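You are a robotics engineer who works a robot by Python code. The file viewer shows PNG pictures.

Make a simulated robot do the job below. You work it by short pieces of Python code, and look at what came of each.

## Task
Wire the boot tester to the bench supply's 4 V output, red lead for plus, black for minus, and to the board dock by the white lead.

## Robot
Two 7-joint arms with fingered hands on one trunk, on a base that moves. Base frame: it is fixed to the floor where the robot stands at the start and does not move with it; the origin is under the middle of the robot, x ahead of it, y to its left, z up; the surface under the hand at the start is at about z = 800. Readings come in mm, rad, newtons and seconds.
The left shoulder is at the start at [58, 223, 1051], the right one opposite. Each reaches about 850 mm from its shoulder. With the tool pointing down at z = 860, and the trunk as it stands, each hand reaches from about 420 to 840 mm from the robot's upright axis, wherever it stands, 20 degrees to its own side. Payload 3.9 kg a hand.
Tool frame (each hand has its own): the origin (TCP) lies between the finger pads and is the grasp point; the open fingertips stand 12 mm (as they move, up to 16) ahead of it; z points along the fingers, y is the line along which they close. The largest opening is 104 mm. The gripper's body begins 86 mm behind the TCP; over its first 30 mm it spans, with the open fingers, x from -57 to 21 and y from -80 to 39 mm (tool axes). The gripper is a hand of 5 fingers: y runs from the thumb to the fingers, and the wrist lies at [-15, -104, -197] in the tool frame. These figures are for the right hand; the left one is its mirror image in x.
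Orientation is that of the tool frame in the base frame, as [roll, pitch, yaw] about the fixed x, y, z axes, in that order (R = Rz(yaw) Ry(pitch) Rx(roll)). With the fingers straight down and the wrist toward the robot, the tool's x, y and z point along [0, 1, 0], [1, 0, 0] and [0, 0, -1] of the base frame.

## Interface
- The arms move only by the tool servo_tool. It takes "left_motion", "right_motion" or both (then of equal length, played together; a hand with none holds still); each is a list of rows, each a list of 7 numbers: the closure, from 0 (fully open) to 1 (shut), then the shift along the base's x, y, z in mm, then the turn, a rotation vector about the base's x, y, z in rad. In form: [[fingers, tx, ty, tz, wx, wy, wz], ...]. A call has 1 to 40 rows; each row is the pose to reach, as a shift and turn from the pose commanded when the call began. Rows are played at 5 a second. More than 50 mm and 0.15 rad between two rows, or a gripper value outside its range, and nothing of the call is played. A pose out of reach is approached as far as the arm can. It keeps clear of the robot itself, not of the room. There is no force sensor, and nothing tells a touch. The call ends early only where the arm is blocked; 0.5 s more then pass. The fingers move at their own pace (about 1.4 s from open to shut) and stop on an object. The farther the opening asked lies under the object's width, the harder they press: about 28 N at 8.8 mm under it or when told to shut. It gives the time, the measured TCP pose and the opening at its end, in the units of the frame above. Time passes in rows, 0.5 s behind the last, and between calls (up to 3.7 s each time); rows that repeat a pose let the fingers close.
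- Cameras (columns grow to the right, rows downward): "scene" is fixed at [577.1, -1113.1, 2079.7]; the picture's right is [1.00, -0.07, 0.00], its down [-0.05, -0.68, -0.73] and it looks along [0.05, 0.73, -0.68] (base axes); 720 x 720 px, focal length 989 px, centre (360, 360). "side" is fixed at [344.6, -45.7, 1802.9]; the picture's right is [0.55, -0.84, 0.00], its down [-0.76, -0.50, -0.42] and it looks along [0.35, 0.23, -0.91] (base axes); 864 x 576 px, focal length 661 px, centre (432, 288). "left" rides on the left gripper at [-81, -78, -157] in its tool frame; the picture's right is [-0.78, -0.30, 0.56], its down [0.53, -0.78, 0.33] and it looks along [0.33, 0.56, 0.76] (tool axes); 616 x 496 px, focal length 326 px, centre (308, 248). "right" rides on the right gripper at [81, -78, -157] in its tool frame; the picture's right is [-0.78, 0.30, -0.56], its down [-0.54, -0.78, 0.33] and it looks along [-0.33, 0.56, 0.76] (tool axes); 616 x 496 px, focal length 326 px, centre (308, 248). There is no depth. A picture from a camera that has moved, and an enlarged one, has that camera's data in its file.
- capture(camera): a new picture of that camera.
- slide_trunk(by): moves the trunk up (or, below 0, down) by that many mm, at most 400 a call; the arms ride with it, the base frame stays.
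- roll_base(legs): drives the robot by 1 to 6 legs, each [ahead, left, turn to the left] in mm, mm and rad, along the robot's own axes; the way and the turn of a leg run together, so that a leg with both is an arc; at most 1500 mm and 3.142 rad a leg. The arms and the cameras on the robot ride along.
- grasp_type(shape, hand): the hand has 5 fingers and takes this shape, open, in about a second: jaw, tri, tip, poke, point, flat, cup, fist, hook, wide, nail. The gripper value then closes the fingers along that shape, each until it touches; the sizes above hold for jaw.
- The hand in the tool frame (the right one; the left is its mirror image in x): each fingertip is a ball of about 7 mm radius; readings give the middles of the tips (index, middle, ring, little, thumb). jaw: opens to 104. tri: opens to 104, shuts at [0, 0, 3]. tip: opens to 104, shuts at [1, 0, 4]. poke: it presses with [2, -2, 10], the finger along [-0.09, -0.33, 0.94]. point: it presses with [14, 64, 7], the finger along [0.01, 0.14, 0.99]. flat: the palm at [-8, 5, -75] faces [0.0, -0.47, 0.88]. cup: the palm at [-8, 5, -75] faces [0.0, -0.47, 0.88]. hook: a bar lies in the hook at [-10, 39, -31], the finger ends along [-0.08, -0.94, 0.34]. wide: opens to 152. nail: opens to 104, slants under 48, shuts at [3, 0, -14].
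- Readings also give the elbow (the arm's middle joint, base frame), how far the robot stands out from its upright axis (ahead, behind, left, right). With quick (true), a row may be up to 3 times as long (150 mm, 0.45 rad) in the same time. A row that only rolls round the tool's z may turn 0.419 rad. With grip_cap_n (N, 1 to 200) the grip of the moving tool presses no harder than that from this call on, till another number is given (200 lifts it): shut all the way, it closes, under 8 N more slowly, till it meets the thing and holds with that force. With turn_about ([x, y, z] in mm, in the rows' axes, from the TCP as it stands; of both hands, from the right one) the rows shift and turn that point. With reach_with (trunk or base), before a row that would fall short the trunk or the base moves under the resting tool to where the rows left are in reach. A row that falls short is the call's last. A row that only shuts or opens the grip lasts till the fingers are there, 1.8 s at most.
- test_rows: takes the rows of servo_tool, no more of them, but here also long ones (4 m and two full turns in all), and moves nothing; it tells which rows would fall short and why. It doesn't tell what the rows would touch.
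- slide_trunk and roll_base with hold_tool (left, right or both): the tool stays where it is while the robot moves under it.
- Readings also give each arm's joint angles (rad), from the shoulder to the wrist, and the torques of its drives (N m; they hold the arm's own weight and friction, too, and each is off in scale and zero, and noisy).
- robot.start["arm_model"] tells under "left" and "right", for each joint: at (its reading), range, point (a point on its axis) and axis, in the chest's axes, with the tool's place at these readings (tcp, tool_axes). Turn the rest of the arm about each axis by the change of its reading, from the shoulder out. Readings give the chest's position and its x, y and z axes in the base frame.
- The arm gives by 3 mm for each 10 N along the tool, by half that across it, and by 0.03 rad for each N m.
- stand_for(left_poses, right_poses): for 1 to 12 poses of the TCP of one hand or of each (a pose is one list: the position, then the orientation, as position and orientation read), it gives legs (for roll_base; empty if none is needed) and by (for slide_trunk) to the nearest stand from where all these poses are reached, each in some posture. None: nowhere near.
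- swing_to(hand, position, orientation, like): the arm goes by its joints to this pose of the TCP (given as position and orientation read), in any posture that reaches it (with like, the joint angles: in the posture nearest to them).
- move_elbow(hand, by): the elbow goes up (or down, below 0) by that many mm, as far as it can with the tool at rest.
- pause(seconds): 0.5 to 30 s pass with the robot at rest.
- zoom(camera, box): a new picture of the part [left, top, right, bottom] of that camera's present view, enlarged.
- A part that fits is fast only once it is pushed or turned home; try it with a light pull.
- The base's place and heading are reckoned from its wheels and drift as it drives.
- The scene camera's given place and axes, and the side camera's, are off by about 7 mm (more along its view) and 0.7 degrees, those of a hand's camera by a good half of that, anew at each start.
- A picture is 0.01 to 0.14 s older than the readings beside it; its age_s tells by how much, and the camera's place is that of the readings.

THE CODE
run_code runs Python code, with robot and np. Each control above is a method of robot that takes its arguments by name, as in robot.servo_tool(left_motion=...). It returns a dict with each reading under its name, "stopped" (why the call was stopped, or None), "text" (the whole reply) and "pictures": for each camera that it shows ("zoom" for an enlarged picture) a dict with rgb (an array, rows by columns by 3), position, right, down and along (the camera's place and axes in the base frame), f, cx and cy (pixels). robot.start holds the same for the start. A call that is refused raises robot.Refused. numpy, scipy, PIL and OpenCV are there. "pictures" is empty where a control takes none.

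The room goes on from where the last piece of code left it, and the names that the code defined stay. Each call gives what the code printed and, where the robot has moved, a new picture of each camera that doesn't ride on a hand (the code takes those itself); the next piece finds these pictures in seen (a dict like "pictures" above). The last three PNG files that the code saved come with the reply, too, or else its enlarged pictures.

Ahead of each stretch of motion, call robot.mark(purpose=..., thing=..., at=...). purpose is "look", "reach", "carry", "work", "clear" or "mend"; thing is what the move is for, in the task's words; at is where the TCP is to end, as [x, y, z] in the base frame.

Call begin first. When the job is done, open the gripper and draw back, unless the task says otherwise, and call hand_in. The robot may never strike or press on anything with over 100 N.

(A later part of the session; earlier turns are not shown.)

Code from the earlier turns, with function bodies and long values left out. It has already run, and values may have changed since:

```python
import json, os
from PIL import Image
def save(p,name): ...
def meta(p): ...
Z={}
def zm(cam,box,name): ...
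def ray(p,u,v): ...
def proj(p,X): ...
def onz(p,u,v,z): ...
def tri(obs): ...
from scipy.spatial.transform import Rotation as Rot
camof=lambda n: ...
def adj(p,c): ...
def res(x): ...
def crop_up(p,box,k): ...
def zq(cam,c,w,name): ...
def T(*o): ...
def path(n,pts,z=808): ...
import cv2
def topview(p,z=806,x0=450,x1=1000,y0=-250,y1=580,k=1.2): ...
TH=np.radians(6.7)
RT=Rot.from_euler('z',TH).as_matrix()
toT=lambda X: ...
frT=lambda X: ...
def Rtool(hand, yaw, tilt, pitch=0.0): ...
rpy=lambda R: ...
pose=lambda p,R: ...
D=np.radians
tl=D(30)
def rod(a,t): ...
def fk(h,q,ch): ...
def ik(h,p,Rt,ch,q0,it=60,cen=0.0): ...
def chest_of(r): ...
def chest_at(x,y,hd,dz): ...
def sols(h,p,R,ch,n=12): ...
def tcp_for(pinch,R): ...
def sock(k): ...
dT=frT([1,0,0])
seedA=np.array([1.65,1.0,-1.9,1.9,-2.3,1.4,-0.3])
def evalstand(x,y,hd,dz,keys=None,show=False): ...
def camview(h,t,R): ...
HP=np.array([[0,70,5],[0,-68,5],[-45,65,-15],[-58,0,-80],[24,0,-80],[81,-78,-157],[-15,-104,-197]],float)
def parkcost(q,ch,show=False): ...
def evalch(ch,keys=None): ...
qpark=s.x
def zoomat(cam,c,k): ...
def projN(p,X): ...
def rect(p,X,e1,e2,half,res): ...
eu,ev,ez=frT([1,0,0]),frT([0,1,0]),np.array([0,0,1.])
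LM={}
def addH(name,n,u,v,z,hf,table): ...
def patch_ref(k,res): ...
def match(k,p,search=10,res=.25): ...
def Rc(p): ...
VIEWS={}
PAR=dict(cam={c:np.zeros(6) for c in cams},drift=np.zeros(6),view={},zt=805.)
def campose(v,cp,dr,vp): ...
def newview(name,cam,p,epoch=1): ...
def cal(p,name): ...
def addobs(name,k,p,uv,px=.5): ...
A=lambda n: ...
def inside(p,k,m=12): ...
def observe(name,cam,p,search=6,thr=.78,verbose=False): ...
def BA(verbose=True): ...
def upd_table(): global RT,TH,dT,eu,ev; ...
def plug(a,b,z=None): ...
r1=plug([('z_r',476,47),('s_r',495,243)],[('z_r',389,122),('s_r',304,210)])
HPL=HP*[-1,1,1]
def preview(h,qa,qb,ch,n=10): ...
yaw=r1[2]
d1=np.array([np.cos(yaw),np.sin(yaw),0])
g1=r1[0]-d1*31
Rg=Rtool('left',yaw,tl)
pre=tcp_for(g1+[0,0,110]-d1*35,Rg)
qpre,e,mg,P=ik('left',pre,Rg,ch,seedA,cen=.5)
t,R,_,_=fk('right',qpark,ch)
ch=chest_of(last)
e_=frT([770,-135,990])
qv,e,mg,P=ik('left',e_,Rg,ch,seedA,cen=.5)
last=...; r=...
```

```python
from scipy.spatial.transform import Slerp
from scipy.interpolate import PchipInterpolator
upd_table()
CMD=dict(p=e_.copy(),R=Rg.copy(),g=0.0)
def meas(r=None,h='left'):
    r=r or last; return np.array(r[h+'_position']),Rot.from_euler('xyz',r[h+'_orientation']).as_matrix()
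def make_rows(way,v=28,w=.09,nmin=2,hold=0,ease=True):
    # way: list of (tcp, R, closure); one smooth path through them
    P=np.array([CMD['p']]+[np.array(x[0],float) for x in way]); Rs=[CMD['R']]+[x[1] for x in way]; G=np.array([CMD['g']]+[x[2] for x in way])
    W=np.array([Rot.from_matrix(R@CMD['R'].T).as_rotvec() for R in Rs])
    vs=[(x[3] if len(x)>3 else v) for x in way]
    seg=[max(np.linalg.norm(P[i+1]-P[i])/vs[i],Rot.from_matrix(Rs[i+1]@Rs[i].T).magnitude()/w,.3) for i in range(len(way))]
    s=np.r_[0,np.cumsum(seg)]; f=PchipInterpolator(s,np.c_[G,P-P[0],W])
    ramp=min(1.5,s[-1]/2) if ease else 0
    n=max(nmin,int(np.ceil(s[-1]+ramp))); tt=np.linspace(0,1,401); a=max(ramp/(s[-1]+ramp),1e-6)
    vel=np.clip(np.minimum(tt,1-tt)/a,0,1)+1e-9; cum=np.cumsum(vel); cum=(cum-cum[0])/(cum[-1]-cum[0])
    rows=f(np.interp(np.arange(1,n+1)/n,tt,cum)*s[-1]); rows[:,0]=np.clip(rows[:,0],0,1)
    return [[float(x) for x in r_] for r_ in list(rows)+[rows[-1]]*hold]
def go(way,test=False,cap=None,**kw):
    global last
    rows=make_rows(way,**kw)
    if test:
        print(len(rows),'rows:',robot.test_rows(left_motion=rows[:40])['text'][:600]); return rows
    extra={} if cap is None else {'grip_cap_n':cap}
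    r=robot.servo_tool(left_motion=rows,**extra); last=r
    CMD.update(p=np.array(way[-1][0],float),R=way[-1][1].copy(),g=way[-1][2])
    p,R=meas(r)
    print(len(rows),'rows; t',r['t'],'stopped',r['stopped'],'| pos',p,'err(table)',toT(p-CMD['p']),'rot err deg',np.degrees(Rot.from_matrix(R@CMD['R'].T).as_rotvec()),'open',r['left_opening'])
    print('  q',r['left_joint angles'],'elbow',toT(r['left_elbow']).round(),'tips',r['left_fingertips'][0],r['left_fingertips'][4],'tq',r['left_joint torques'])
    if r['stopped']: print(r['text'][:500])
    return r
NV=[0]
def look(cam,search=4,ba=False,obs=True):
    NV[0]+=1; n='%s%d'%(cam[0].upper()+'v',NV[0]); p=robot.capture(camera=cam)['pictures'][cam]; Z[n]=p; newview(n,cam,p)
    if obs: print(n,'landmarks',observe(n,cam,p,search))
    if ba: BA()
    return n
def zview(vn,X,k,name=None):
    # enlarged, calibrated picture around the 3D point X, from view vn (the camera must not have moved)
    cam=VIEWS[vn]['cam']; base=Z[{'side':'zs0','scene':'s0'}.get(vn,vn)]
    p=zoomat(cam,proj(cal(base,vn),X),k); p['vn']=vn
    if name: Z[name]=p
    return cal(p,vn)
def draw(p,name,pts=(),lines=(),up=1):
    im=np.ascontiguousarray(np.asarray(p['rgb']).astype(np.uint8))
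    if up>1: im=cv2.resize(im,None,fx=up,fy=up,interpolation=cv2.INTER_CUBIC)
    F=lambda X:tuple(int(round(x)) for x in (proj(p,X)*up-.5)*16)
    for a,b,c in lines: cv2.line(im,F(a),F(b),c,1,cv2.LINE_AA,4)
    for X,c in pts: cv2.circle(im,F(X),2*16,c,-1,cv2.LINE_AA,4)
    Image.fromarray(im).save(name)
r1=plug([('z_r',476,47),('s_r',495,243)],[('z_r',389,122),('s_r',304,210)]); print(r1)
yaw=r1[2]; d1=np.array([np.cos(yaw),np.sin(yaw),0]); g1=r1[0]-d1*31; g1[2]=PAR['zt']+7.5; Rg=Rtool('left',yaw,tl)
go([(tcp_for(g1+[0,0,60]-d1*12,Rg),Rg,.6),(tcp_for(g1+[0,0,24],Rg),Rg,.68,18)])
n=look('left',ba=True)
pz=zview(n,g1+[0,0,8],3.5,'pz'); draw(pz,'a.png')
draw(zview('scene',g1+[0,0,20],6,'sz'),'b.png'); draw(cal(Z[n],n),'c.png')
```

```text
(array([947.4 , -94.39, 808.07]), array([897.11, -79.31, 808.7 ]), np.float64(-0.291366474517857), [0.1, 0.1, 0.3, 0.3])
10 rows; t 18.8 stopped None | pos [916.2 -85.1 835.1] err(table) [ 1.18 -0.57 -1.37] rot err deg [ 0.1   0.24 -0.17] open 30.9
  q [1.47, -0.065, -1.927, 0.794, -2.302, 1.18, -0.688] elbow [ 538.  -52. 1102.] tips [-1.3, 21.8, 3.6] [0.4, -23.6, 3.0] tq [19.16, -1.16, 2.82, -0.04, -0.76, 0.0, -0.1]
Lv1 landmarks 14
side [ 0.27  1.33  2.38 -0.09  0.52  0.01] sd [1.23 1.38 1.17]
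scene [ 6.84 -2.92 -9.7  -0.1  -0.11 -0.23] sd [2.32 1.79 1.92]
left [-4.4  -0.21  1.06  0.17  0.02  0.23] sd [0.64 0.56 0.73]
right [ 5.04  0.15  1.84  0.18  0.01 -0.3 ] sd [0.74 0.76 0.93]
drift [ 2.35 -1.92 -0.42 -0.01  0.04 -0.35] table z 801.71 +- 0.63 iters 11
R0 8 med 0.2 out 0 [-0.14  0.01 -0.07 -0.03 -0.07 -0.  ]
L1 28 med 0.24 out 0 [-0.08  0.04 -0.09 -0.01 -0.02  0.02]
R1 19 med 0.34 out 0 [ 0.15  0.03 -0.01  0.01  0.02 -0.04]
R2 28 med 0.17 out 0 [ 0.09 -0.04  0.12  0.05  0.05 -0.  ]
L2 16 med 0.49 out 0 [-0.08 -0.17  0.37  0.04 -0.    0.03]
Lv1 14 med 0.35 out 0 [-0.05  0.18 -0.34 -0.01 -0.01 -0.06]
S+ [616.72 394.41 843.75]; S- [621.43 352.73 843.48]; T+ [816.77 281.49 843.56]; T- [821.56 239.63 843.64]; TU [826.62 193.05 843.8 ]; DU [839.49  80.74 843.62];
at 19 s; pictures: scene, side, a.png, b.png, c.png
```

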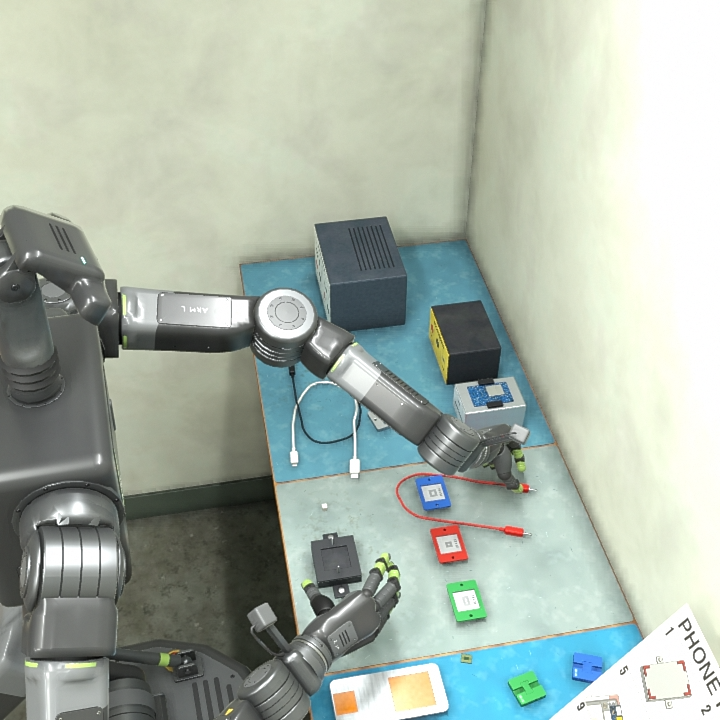

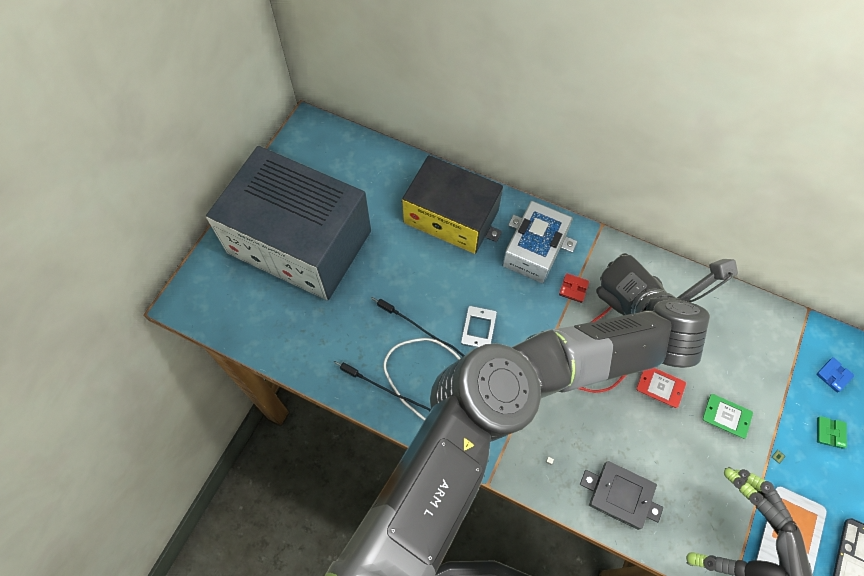

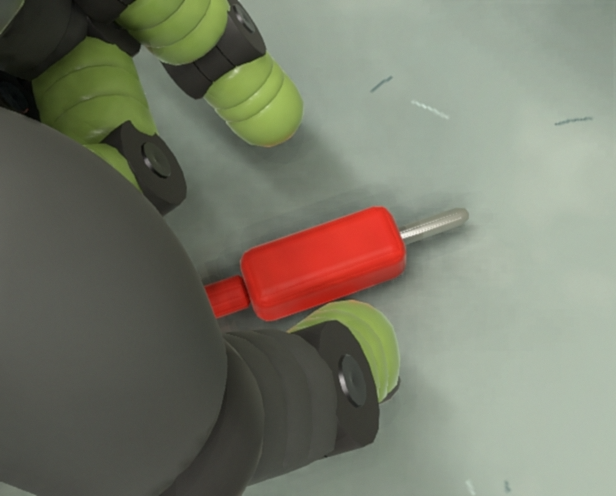

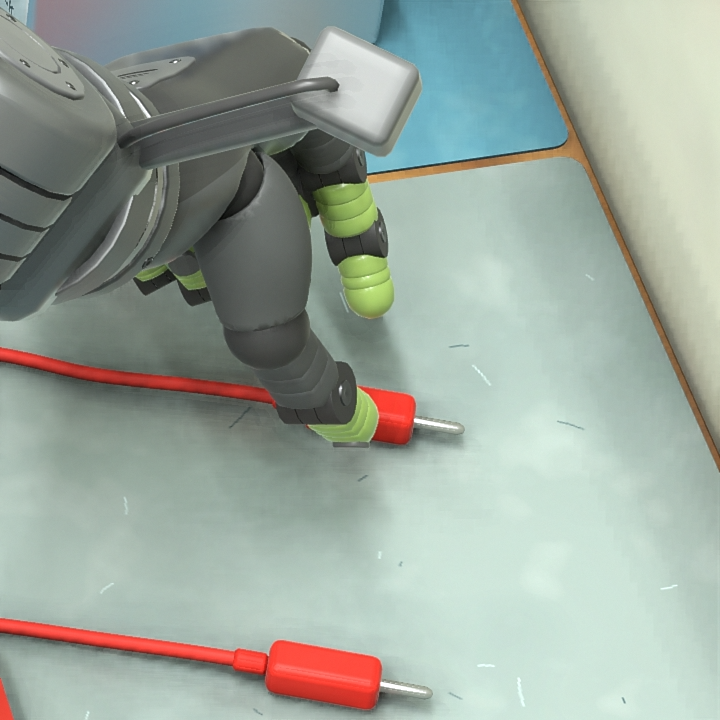

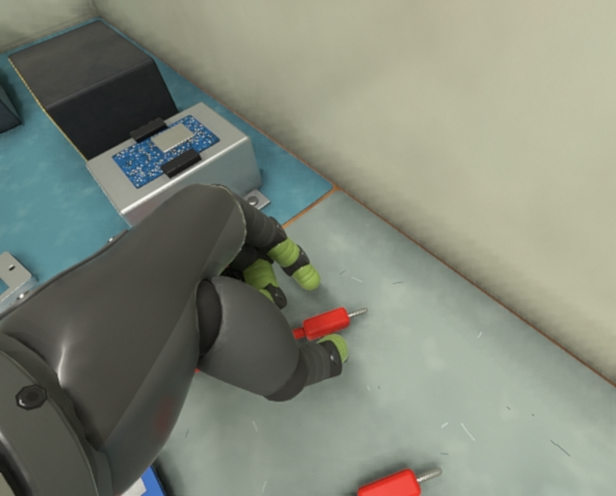

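```python
def toolpose(vn,r=None):
    v=VIEWS[vn]; p,R=meas(r,v['cam'])
    t0_,R0_=campose(v,PAR['cam'][v['cam']],PAR['drift'],np.zeros(6)); t1,R1=campose(v,PAR['cam'][v['cam']],PAR['drift'],PAR['view'][vn])
    dR=R1@R0_.T; return t1+dR@(p-t0_),dR@R
def circ(p,X,rad,c):
    d=X-p['position'];d/=np.linalg.norm(d);a=np.cross(d,[0.3,0.2,1]);a/=np.linalg.norm(a);b=np.cross(d,a)
    Q=[X+rad*(np.cos(t)*a+np.sin(t)*b) for t in np.linspace(0,2*np.pi,25)]; return [(Q[i],Q[i+1],c) for i in range(24)]
def boxl(o,Rp,x0,x1,w,h,c):
    Q=[o+Rp@[x,y,z] for x in(x0,x1) for y in(-w/2,w/2) for z in(-h/2,h/2)]
    return [(Q[i],Q[j],c) for i in range(8) for j in range(i) if bin(i^j).count('1')==1]
def Rplug(yaw,pitch=0,roll=0): return Rot.from_euler('ZYX',[yaw,-pitch,roll]).as_matrix()
pz=cal(Z['pz'],n); sz=cal(Z['sz'],'scene')
tp,Rt_=toolpose(n); tips=[tp+Rt_@np.array(last['left_fingertips'][i]) for i in(0,4)]
print('tips',tips)
print('index',tri([(pz,267,112),(sz,371,293)]),'pin tip',tri([(pz,468.5,214),(sz,464.5,429),(A('z_r'),476,47)]),'pin root',tri([(pz,402,236),(sz,414,423)]))
r1=plug([('z_r',476,47),('s_r',495,243)],[('z_r',389,122),('s_r',304,210)]); print(r1)
for p,nm in((pz,'a.png'),(sz,'b.png')):
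    Ls=sum([circ(p,X,7,(0,0,255)) for X in tips],[])+boxl(np.r_[r1[0][:2],PAR['zt']+6],Rplug(r1[2]),-44,-14,12,12,(255,255,0))+[(r1[0],r1[1],(0,255,255))]
    draw(p,nm,lines=Ls,up=1.5)
```

```text
tips [array([925.07, -65.34, 832.81]), array([ 910.25, -108.29,  832.47])]
index (array([923.22, -68.02, 836.83]), [0.1, 0.1]) pin tip (array([947.7 , -94.35, 807.76]), [0.2, 0.2, 0.2]) pin root (array([934.86, -90.36, 806.98]), [0.3, 0.3])
(array([947.68, -94.21, 807.78]), array([897.3 , -79.14, 808.41]), np.float64(-0.29076636658731103), [0.1, 0.1, 0.3, 0.3])
at 19 s; pictures: a.png, b.png
```

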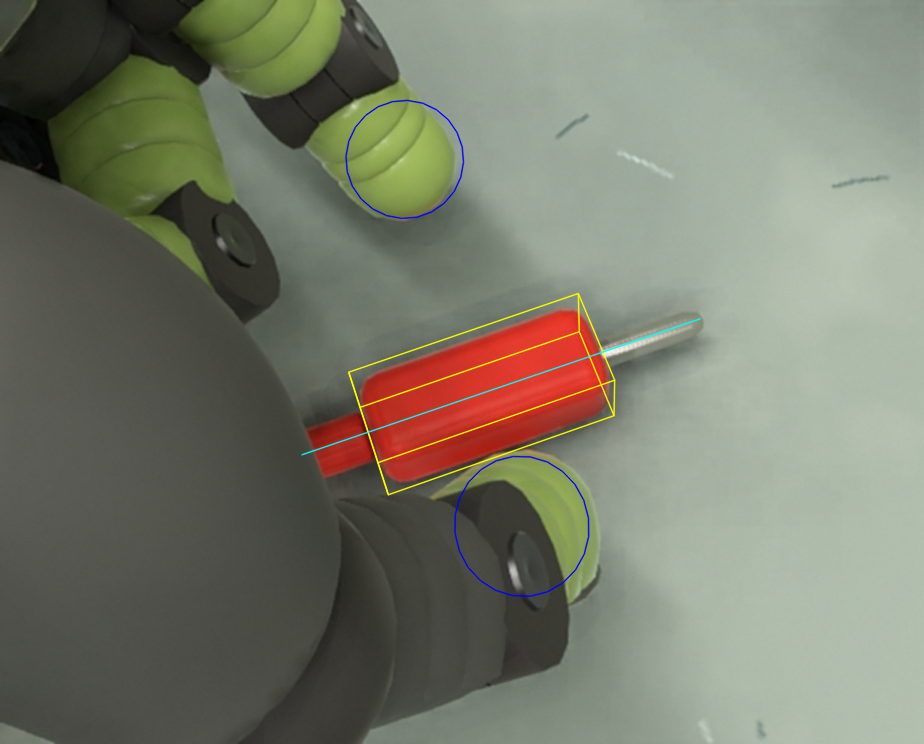

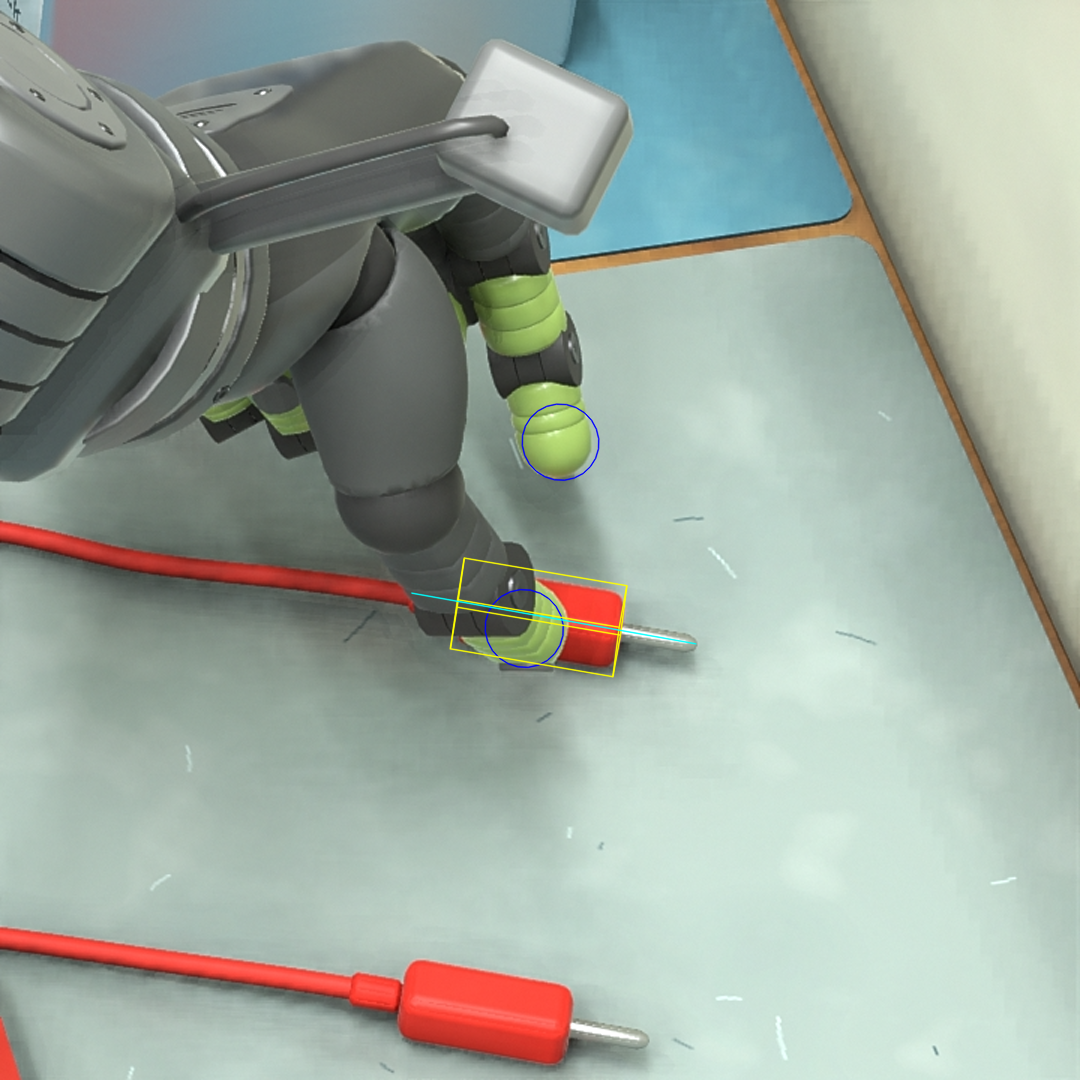

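```python
g1=r1[0]-d1*31; g1[2]=PAR['zt']+7.3
mid=(tips[0]+tips[1])/2+Rg@[0,.4,.4]
tgt=CMD['p']+(g1-mid); print(tgt)
def grasp(tgt,R,g0,cap=None,v=8):
    global last
    rows=make_rows([(tgt,R,g0)],v=v); rows=rows+[rows[-1]]+[[1.0]+rows[-1][1:]]
    extra={} if cap is None else {'grip_cap_n':cap}
    r=robot.servo_tool(left_motion=rows,**extra); last=r; CMD.update(p=np.array(tgt),R=R.copy(),g=1.0)
    p,Rm=meas(r); print(len(rows),'rows; t',r['t'],r['stopped'],'pos',p,'err',p-CMD['p'],'open',r['left_opening'],'tips',r['left_fingertips'],'tq',r['left_joint torques'])
grasp(tgt,Rg,.76)
n=look('left'); BA(False)
pz=zview(n,g1+d1*8,4,'pz'); sz=zview('scene',g1+[0,0,10],6,'sz')
for p,nm in((pz,'a.png'),(sz,'b.png')):
    draw(p,nm,lines=[(r1[0],r1[1],(0,255,255))])
```

```text
[914.98 -83.48 813.18]
7 rows; t 21.7 None pos [914.5 -84.2 812. ] err [-0.48 -0.72 -1.18] open 8.4 tips [[-0.7, 8.3, 4.4], [9.3, -3.2, -52.1], [24.3, -6.9, -59.9], [35.8, -8.2, -66.4], [-0.1, -11.6, 2.2]] tq [18.22, -2.73, 3.02, 0.54, -0.74, 0.01, -0.13]
Lv2 landmarks 11
at 22 s; pictures: scene, side, a.png, b.png
```

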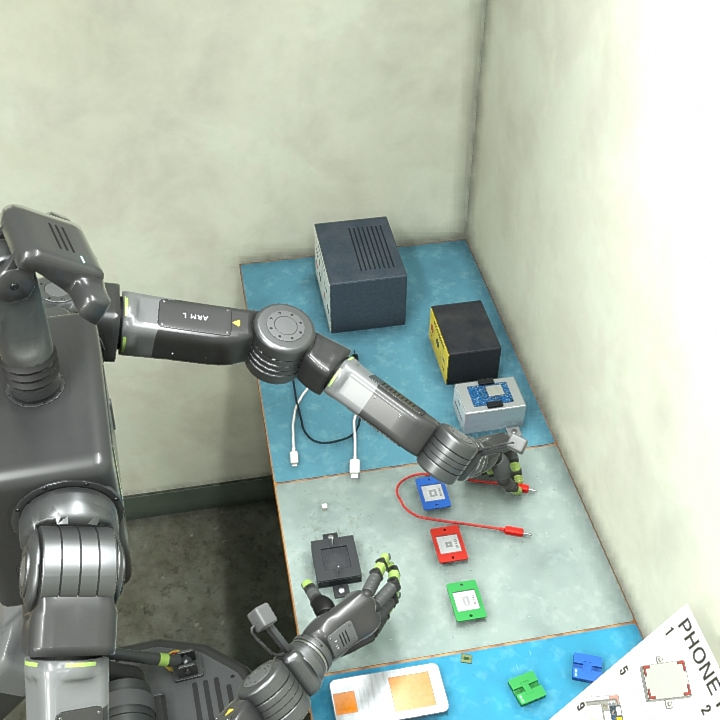

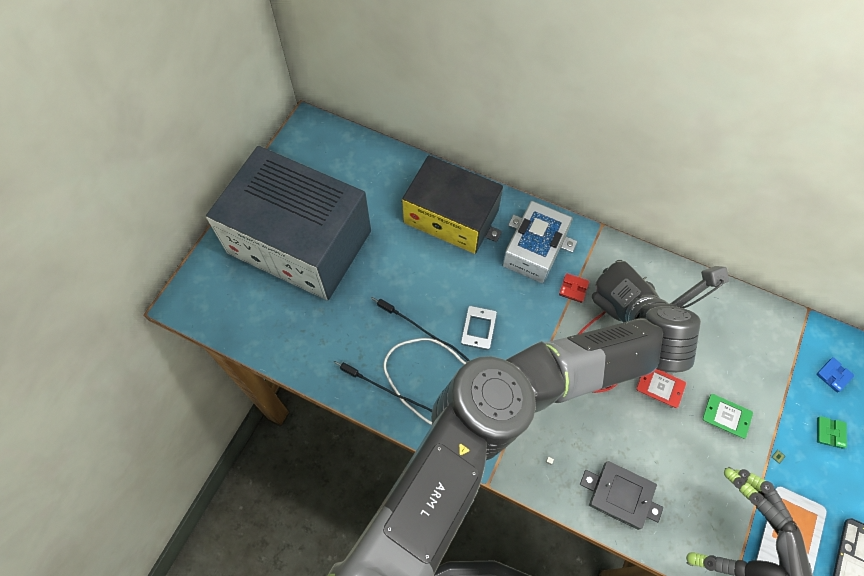

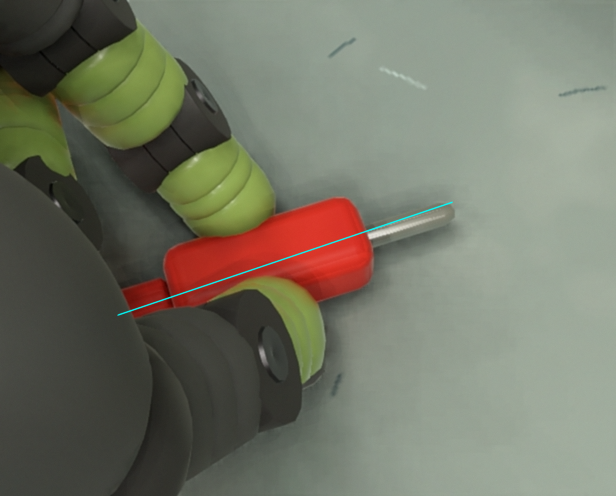

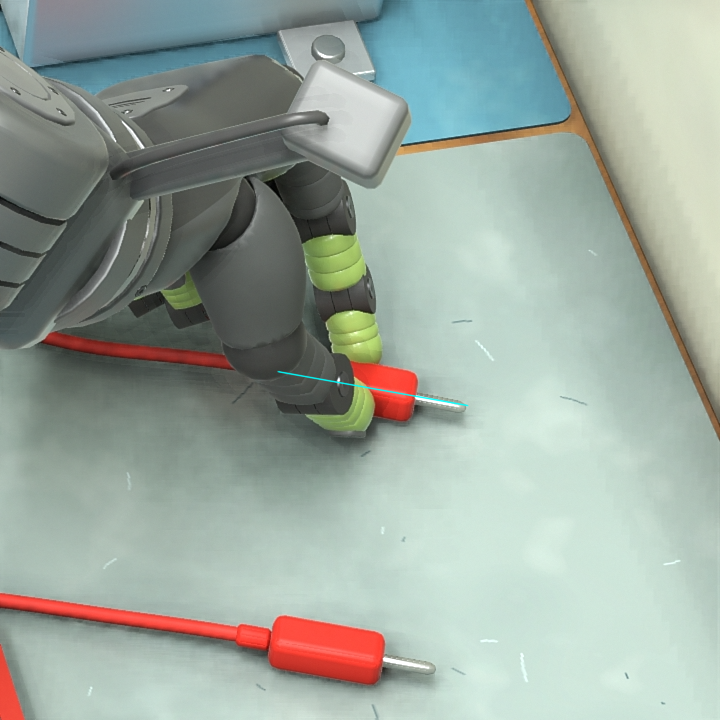

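```python
Pr,lr=path('z_r',[(389,122),(340,167),(290,210),(230,255),(180,310),(140,360),(130,420),(150,475),(200,507),(270,520),(330,507),(375,468),(440,402),(500,345),(563,287)],z=804)
print(np.array([toT(p)[:2] for p in Pr]).round().tolist(), toT(g1))
ZT=PAR['zt']
def W(u,v,h,yaw_t,pitch=0,g=1.0,vel=None):
    R=Rtool('left',TH+D(yaw_t),tl,D(pitch)); w=(tcp_for(frT([u,v,ZT+h]),R),R,g); return w if vel is None else w+(vel,)
y0=np.degrees(yaw-TH)
way=[W(899,-184,35,y0,0,1,14),W(855,-170,115,y0,12),W(790,-170,205,-20,25),W(790,-210,290,-18,35),W(840,-245,380,-15,42),W(858,-245,445,-12,45,1,20),W(850,-232,492,-10,45,1,18)]
rows=go(way,test=True)
robot.mark(purpose='carry',thing='red lead, first plug, to the supply 4 V plus socket',at=[float(v) for v in tcp_for(LM['S+']['X']-17*eu,Rtool('left',TH,tl))])
go(way)
save(robot.capture(camera='left')['pictures']['left'],'a.png'); save(robot.capture(camera='right')['pictures']['right'],'b.png')
```

```text
[[886.0, -179.0], [858.0, -168.0], [832.0, -156.0], [803.0, -142.0], [773.0, -132.0], [747.0, -126.0], [722.0, -131.0], [705.0, -146.0], [702.0, -168.0], [709.0, -193.0], [724.0, -212.0], [746.0, -222.0], [782.0, -236.0], [815.0, -249.0], [849.0, -263.0]] [ 902.8  -186.88  809.01]
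24 rows: every row is in reach
left fingertips at the last pose, as now bent (base frame): [[871.0, -127.0, 1294.0], [814.0, -135.0, 1299.0], [802.0, -139.0, 1285.0], [793.0, -139.0, 1276.0], [869.0, -148.0, 1293.0]]
24 rows; t 26.8 stopped None | pos [ 866.6 -136.3 1293.8] err(table) [ 0.12 -0.56 -0.16] rot err deg [ 0.04 -0.18 -0.06] open 8.1
  q [2.147, 0.023, -1.738, 1.318, -2.391, 1.649, -0.14] elbow [ 505.  -30. 1321.] tips [-1.6, 8.3, 3.6] [-1.1, -12.0, 3.0] tq [15.81, 2.3, 4.54, -2.06, -1.01, -0.01, -0.17]
at 28 s; pictures: scene, side, a.png, b.png
```

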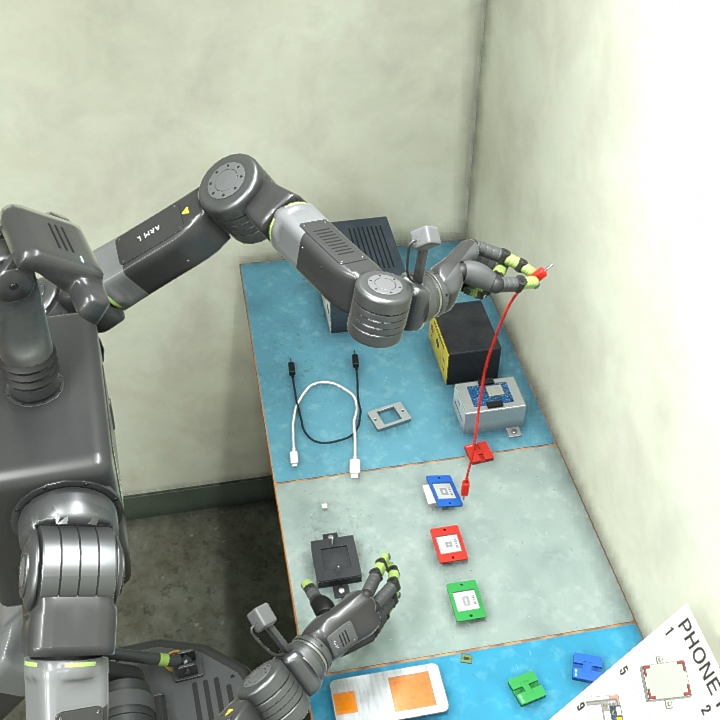

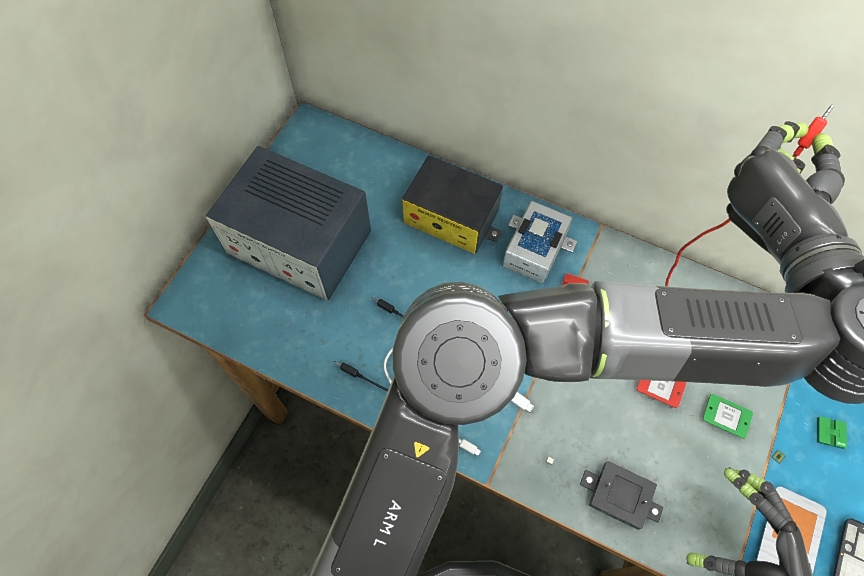

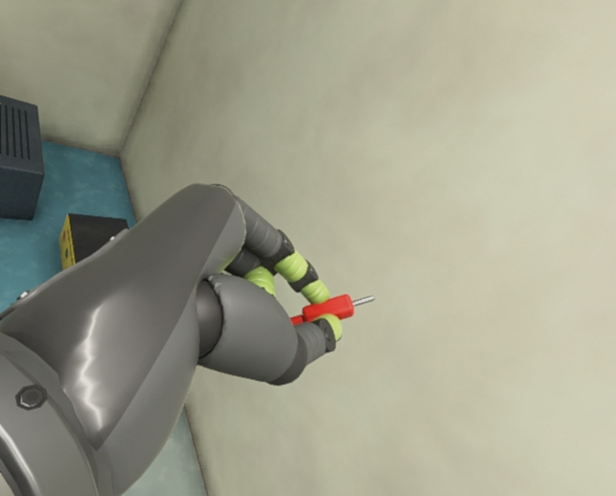

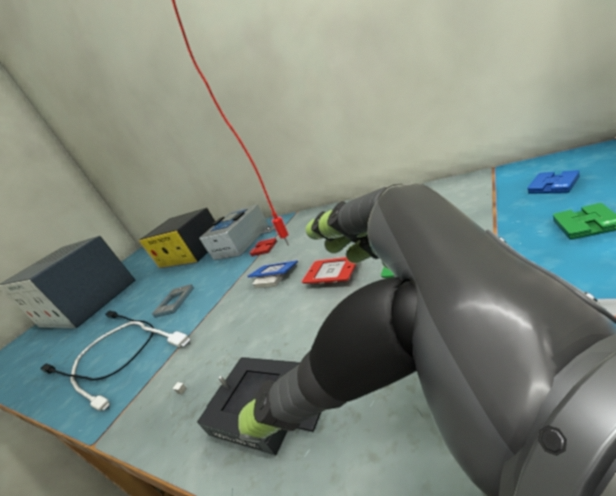

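```python
Xb=LM['blue']['X'].copy()
sz=zview('scene',Xb,6,'sz'); draw(sz,'a.png')
del_blue=LM['blue']; 
n=look('right',obs=False); draw(zview(n,Xb,6,'rz'),'b.png')
im=Image.fromarray(np.asarray(Z['s0']['rgb']).astype(np.uint8)); c=proj(A('s0'),Xb); im.crop((int(c[0]-60),int(c[1]-60),int(c[0]+60),int(c[1]+60))).resize((720,720),Image.BICUBIC).save('c.png')
```

```text
at 30 s; pictures: a.png, b.png, c.png
```

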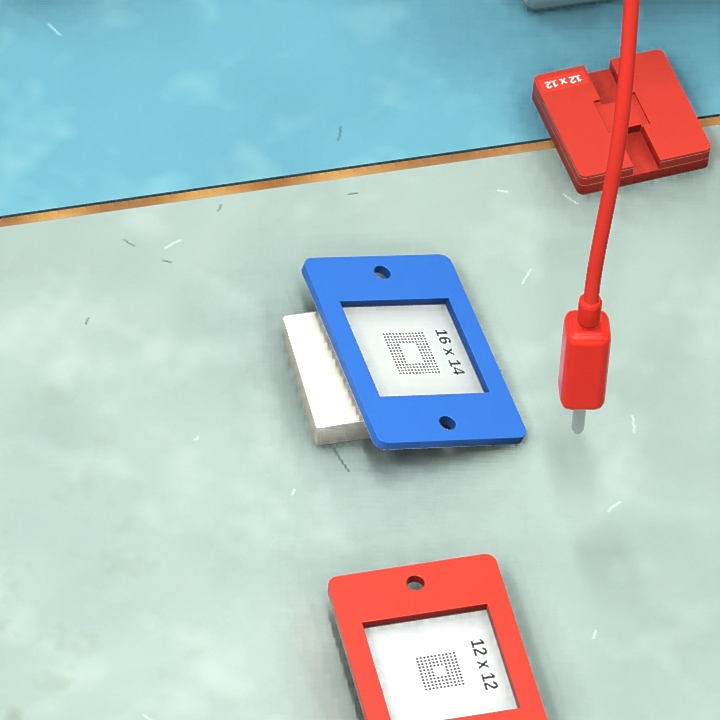

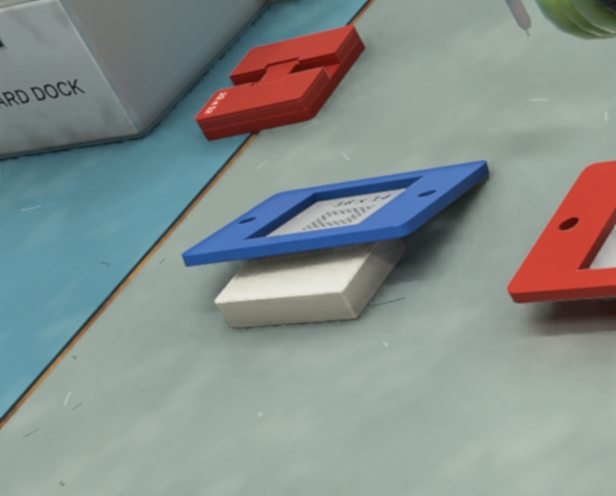

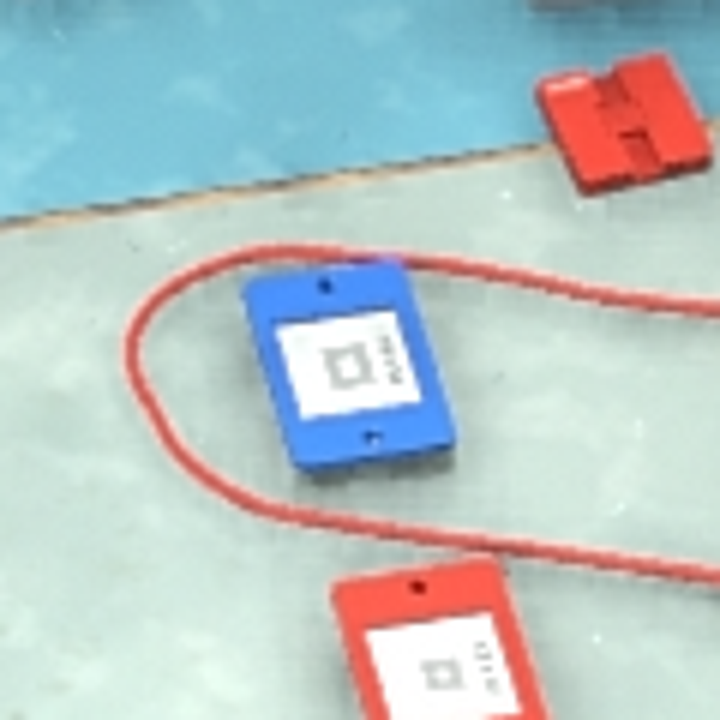

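```python
for k in ['blue']:
    LMblue=LM.pop(k)
    for v in VIEWS.values(): v['obs'].pop(k,None)
print(observe(n,'right',Z[n],4)); BA(False)
sz=cal(Z['sz'],'scene'); rz=cal(Z['rz'],n)
pts={'h1':((382,272),(247,220)),'h2':((447,423),(427,193)),'TL':((302,258),(181,255)),'TR':((449,253),(268,192)),'BR':((527,440),(488,160)),'BL':((375,448),(418,226)),'blk_nl':((283,315),(215,300)),'blk_nr':((314,429),(343,292))}
Q={k:tri([(sz,*a),(rz,*b)]) for k,(a,b) in pts.items()}
for k,(X,e) in Q.items(): print(k,toT(X)-[0,0,ZT],e)
nrm=np.cross(Q['BR'][0]+Q['TR'][0]-Q['BL'][0]-Q['TL'][0],Q['h1'][0]-Q['h2'][0]); nrm/=np.linalg.norm(nrm); print('tilt',np.degrees(np.arccos(abs(nrm[2]))))
for nm,a,b in[('h1',(211,350),(325,287)),('h2',(345,409),(373,436))]:
    c=proj(A('s0'),Xb); u0,v0=int(c[0]-60),int(c[1]-60)
    X,e=tri([(A('z_r'),*a),(A('s0'),u0+b[0]/6,v0+b[1]/6)]); print('was',nm,toT(X)-[0,0,ZT],e)
print('hanging tip',toT(tri([(sz,577,433),(rz,528,32)])[0])-[0,0,ZT])
save(robot.capture(camera='right')['pictures']['right'],'a.png')
```

```text
29
h1 [ 775.92 -147.38   11.07] [0.0, 0.0]
h2 [ 781.02 -201.27    9.62] [0.0, 0.0]
TL [ 753.79 -144.41   17.72] [0.5, 0.5]
TR [ 797.22 -137.8     4.92] [1.1, 1.1]
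BR [ 802.68 -205.22    2.97] [0.5, 0.5]
BL [ 758.57 -212.85   16.09] [1.6, 1.6]
blk_nl [ 745.86 -156.29    9.19] [0.3, 0.3]
blk_nr [ 745.15 -196.63    9.  ] [0.3, 0.3]
tilt 16.48798816629217
was h1 [ 758.6  -148.57   11.37] [0.1, 0.1]
was h2 [ 758.99 -202.62   12.14] [0.0, 0.0]
hanging tip [ 808.07 -229.24   33.81]
at 30 s; pictures: a.png
```

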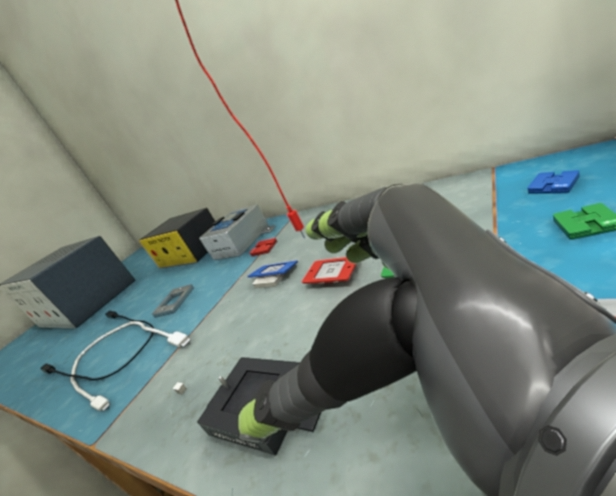

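```python
way=[W(825,-130,497,-8,45,1,20),W(822,30,495,-3,45,1,26),W(832,140,478,0,45,1,22),W(834,158,452,0,45,1,9)]
go(way,test=True); go(way)
n=look('right',obs=False); X=frT([795,158,ZT+25])
draw(zview(n,X,4,'rz'),'a.png'); draw(zview('scene',X,4,'sz'),'b.png')
```

```text
22 rows: every row is in reach
left fingertips at the last pose, as now bent (base frame): [[810.0, 260.0, 1255.0], [749.0, 241.0, 1262.0], [738.0, 238.0, 1247.0], [730.0, 236.0, 1237.0], [812.0, 238.0, 1254.0]]
22 rows; t 35.9 stopped None | pos [ 806.4  250.2 1254.2] err(table) [-0.65  0.95  0.24] rot err deg [-0.    0.23 -0.19] open 7.6
  q [2.157, 0.906, -1.895, 1.684, -2.576, 1.335, -0.286] elbow [ 383.  221. 1266.] tips [-2.2, 9.9, 3.8] [-1.1, -12.0, 3.0] tq [13.38, -5.5, 6.1, -1.18, -1.02, -0.16, -0.16]
at 37 s; pictures: scene, side, a.png, b.png
```

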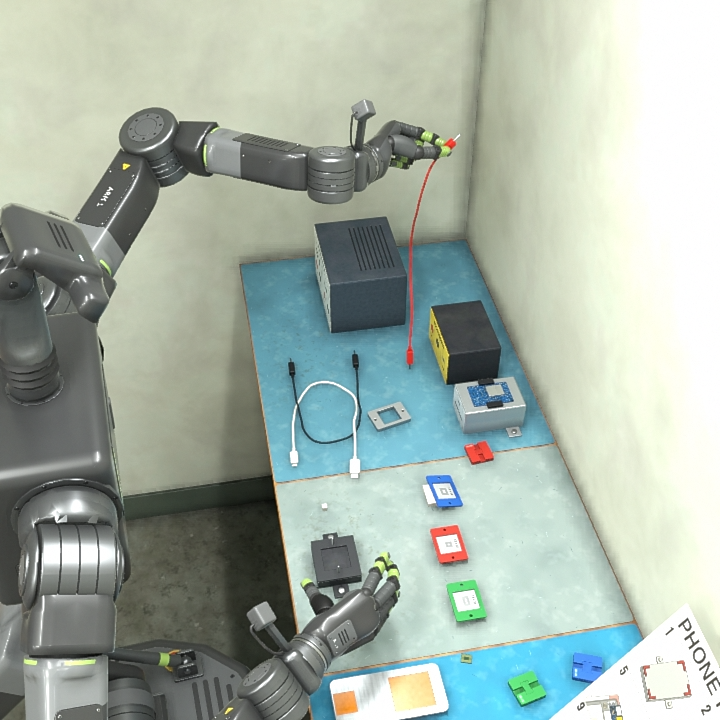

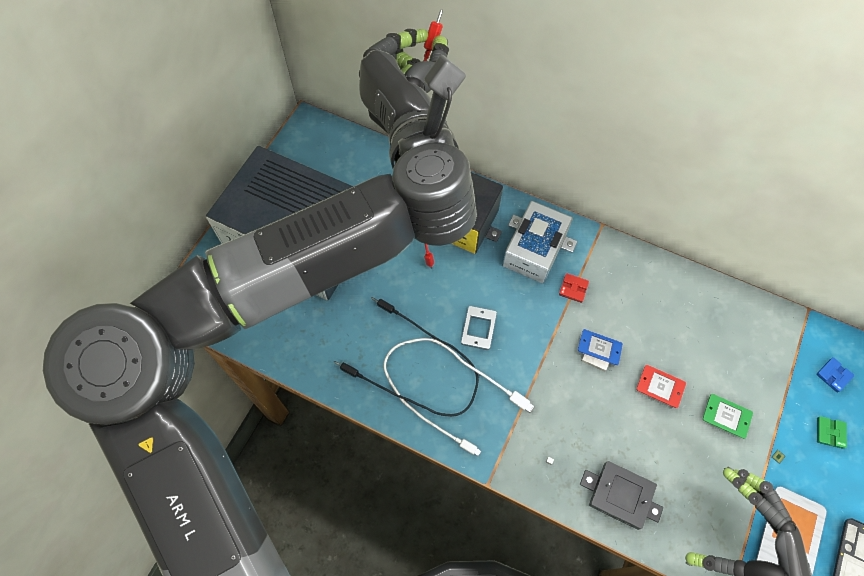

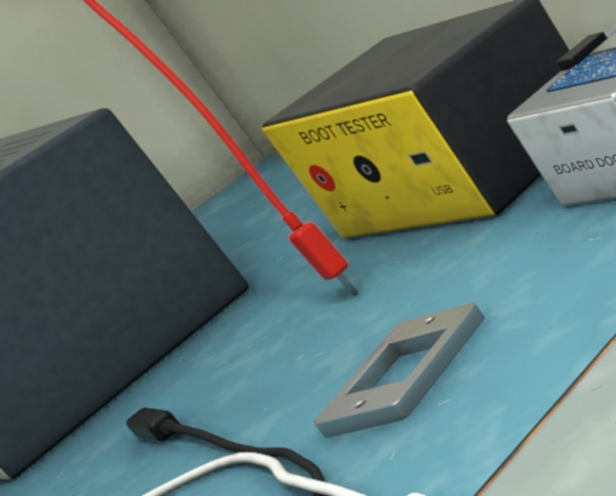

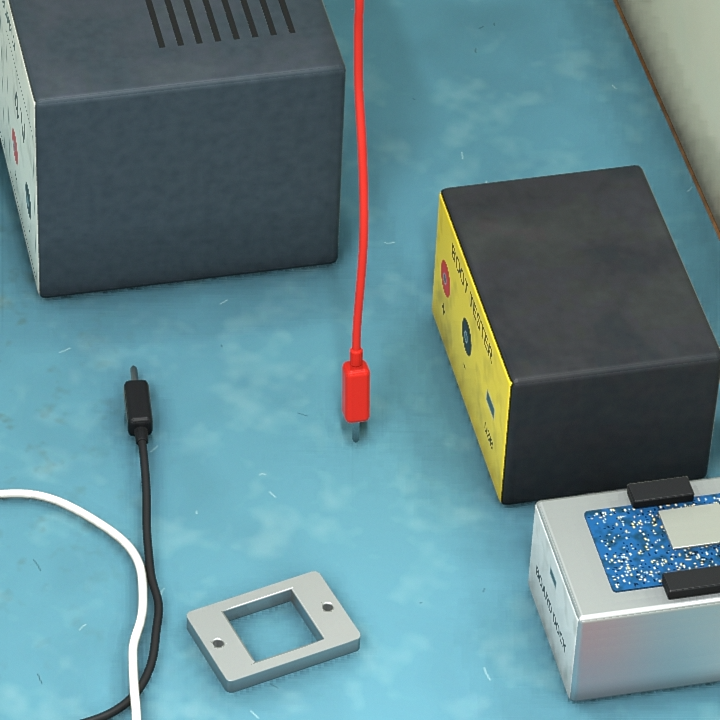

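```python
print('standing tip',toT(tri([(cal(Z['sz'],'scene'),356,440),(cal(Z['rz'],n),356,295)])[0])-[0,0,ZT])
upd_table(); ZT=PAR['zt']
for k in('S+','S-','T+','T-','TU','DU'): print(k,toT(LM[k]['X'])-[0,0,ZT])
S=toT(LM['S+']['X'])-[0,0,ZT]
way=[W(785,152,408,0,38,1,20),W(722,188,338,0,30,1,24),W(645,220,250,0,20,1,26),W(598,255,185,0,10,1,24),W(588,305,115,0,2,1,22),W(598,S[1],62,0,0,1,16),W(S[0]-31-12,S[1]+1,S[2]+1.5,0,0,1,9)]
go(way,test=True); go(way)
nl=look('left'); nr=look('right'); BA(False)
def views3(X,k=(6,6,6)):
    return zview(nl,X,k[0],'pz'),zview(nr,X,k[1],'rz'),zview('scene',X,k[2],'sz')
pz,rz,sz=views3(LM['S+']['X']-12*eu,(4,6,6))
for p,nm in((pz,'a.png'),(rz,'b.png'),(sz,'c.png')): draw(p,nm)
```

```text
standing tip [788.01 133.14  -2.26]
S+ [656.86 322.58  41.93]
S- [656.81 280.59  41.84]
T+ [842.88 188.02  41.84]
T- [842.97 145.91  41.92]
TU [842.79  99.09  42.07]
DU [843.02 -13.9   41.9 ]
28 rows: every row is in reach
left fingertips at the last pose, as now bent (base frame): [[573.0, 400.0, 846.0], [535.0, 384.0, 895.0], [517.0, 380.0, 893.0], [504.0, 378.0, 891.0], [574.0, 378.0, 846.0]]
28 rows; t 42.9 stopped None | pos [570.2 389.9 848.5] err(table) [-0.67 -0.08  0.32] rot err deg [ 0.1  -0.18 -0.11] open 7.6
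  q [1.758, 1.468, -2.201, 1.859, -2.634, 1.073, -0.599] elbow [ 240.  289. 1154.] tips [-2.2, 9.9, 3.8] [-1.1, -12.0, 3.0] tq [7.12, -2.81, 5.62, 1.03, -0.61, 0.18, -0.1]
Lv5 landmarks 5
Rv6 landmarks 26
at 43 s; pictures: scene, side, a.png, b.png, c.png
```

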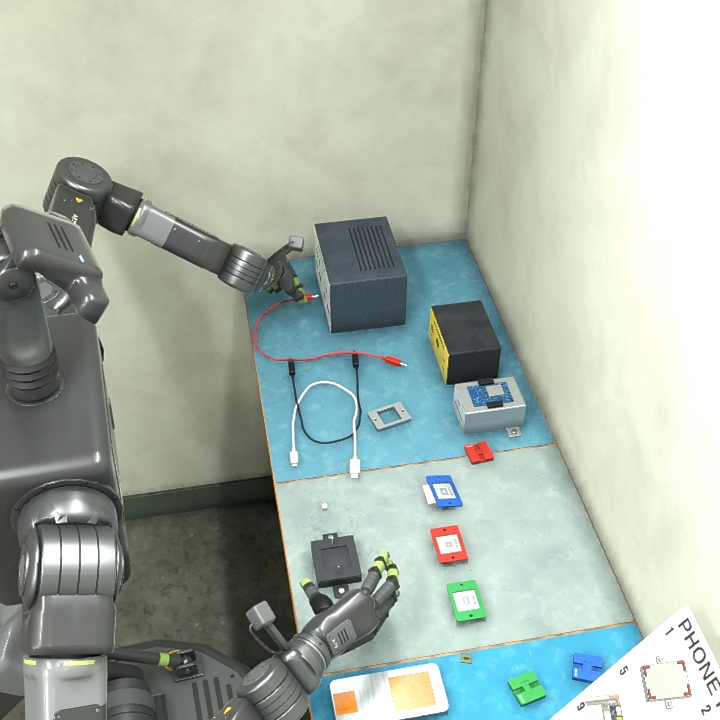

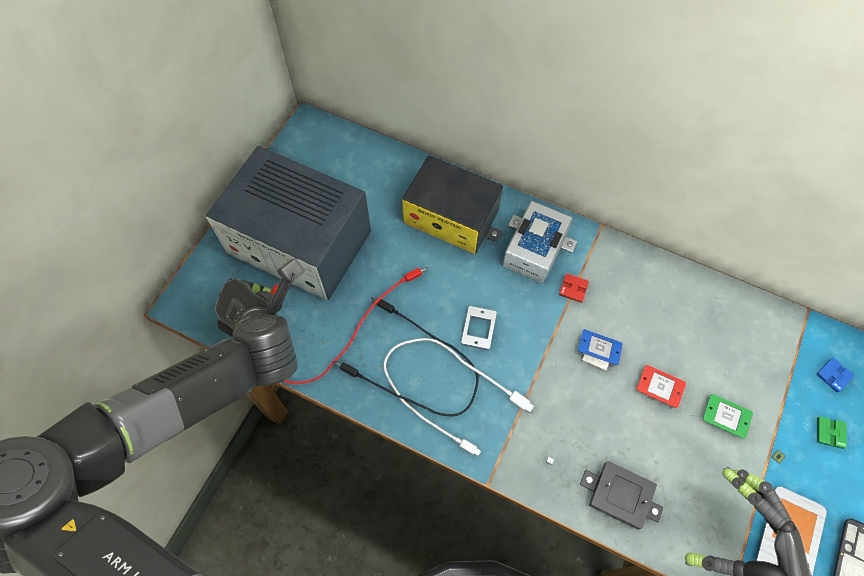

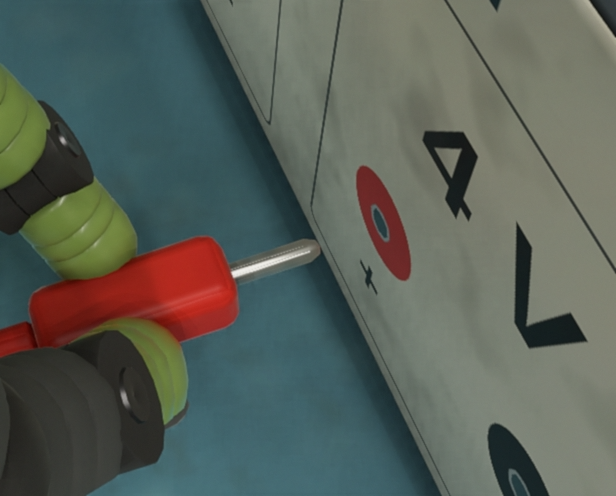

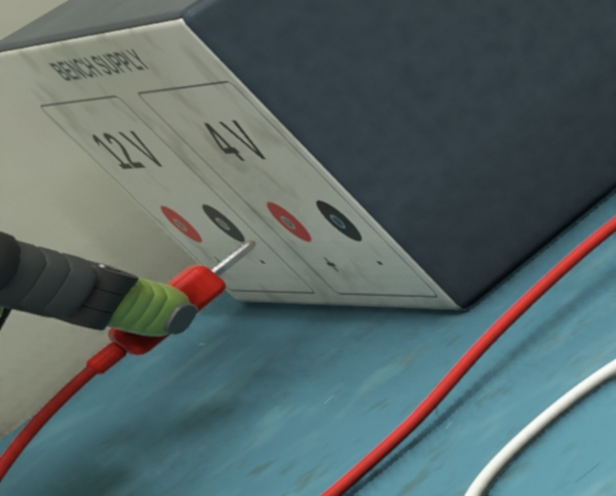

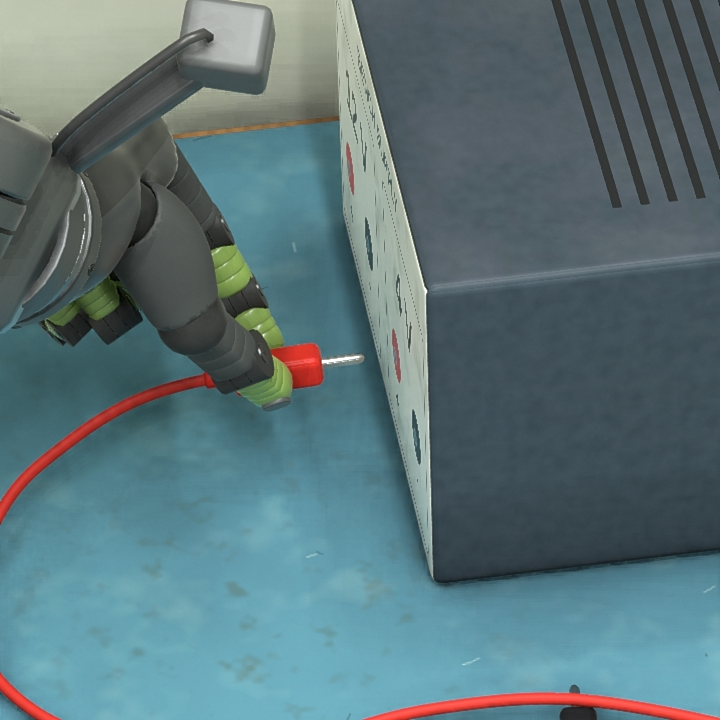

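```python
def subview(p,X,half_mm,size=420):
    # crop around X, resampled to size px, as a new calibrated picture
    c=proj(p,X); dist=(X-p['position'])@p['along']; h=half_mm*p['f']/dist; s=size/(2*h)
    M=np.array([[s,0,size/2-.5-s*(c[0]-.5)],[0,s,size/2-.5-s*(c[1]-.5)]])
    q=dict(p); q['rgb']=cv2.warpAffine(np.asarray(p['rgb']).astype(np.uint8),M,(size,size),flags=cv2.INTER_CUBIC)
    q['f']=p['f']*s; q['cx']=size/2+s*(p['cx']-c[0]); q['cy']=size/2+s*(p['cy']-c[1]); return q
def montage(ps,name,pts=(),lines=()):
    ims=[]
    for p in ps: draw(p,'tmp.png',pts,lines); ims.append(np.array(Image.open('tmp.png')))
    os.remove('tmp.png'); Image.fromarray(np.hstack(ims)).save(name)
hole,e=tri([(pz,380,223),(rz,288,222),(sz,396,356)]); print('hole',toT(hole-LM['S+']['X']),e)
tip,e=tri([(pz,320.5,248),(rz,253,243),(sz,365,358)]); print('tip',toT(tip-hole),e)
root,e=tri([(pz,232,275),(rz,215,271),(sz,323,362)]); print('root',toT(root-hole),e)
rear,e=tri([(rz,91,368),(sz,206,380)]); print('rear',toT(rear-hole),e)
SV=[subview(p,hole-14*eu,20) for p in(pz,rz,sz)]
montage(SV,'a.png',pts=[(hole,(0,255,0)),(tip,(255,255,0)),(root,(255,255,0))],lines=[(hole,hole-40*eu,(0,255,0))])
tp,Rt_=toolpose(nl); print('tip in tool',Rt_.T@(tip-tp))
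```

```text
hole [-0.21 -0.06  0.18] [0.2, 0.1, 0.2]
tip [-10.69  -1.21   1.51] [0.2, 0.5, 0.3]
root [-24.07  -0.72   1.32] [0.2, 0.4, 0.2]
rear [-63.2   -0.29  -0.68] [0.2, 0.2]
tip in tool [-29.65  -2.1   21.82]
at 43 s; pictures: a.png
```

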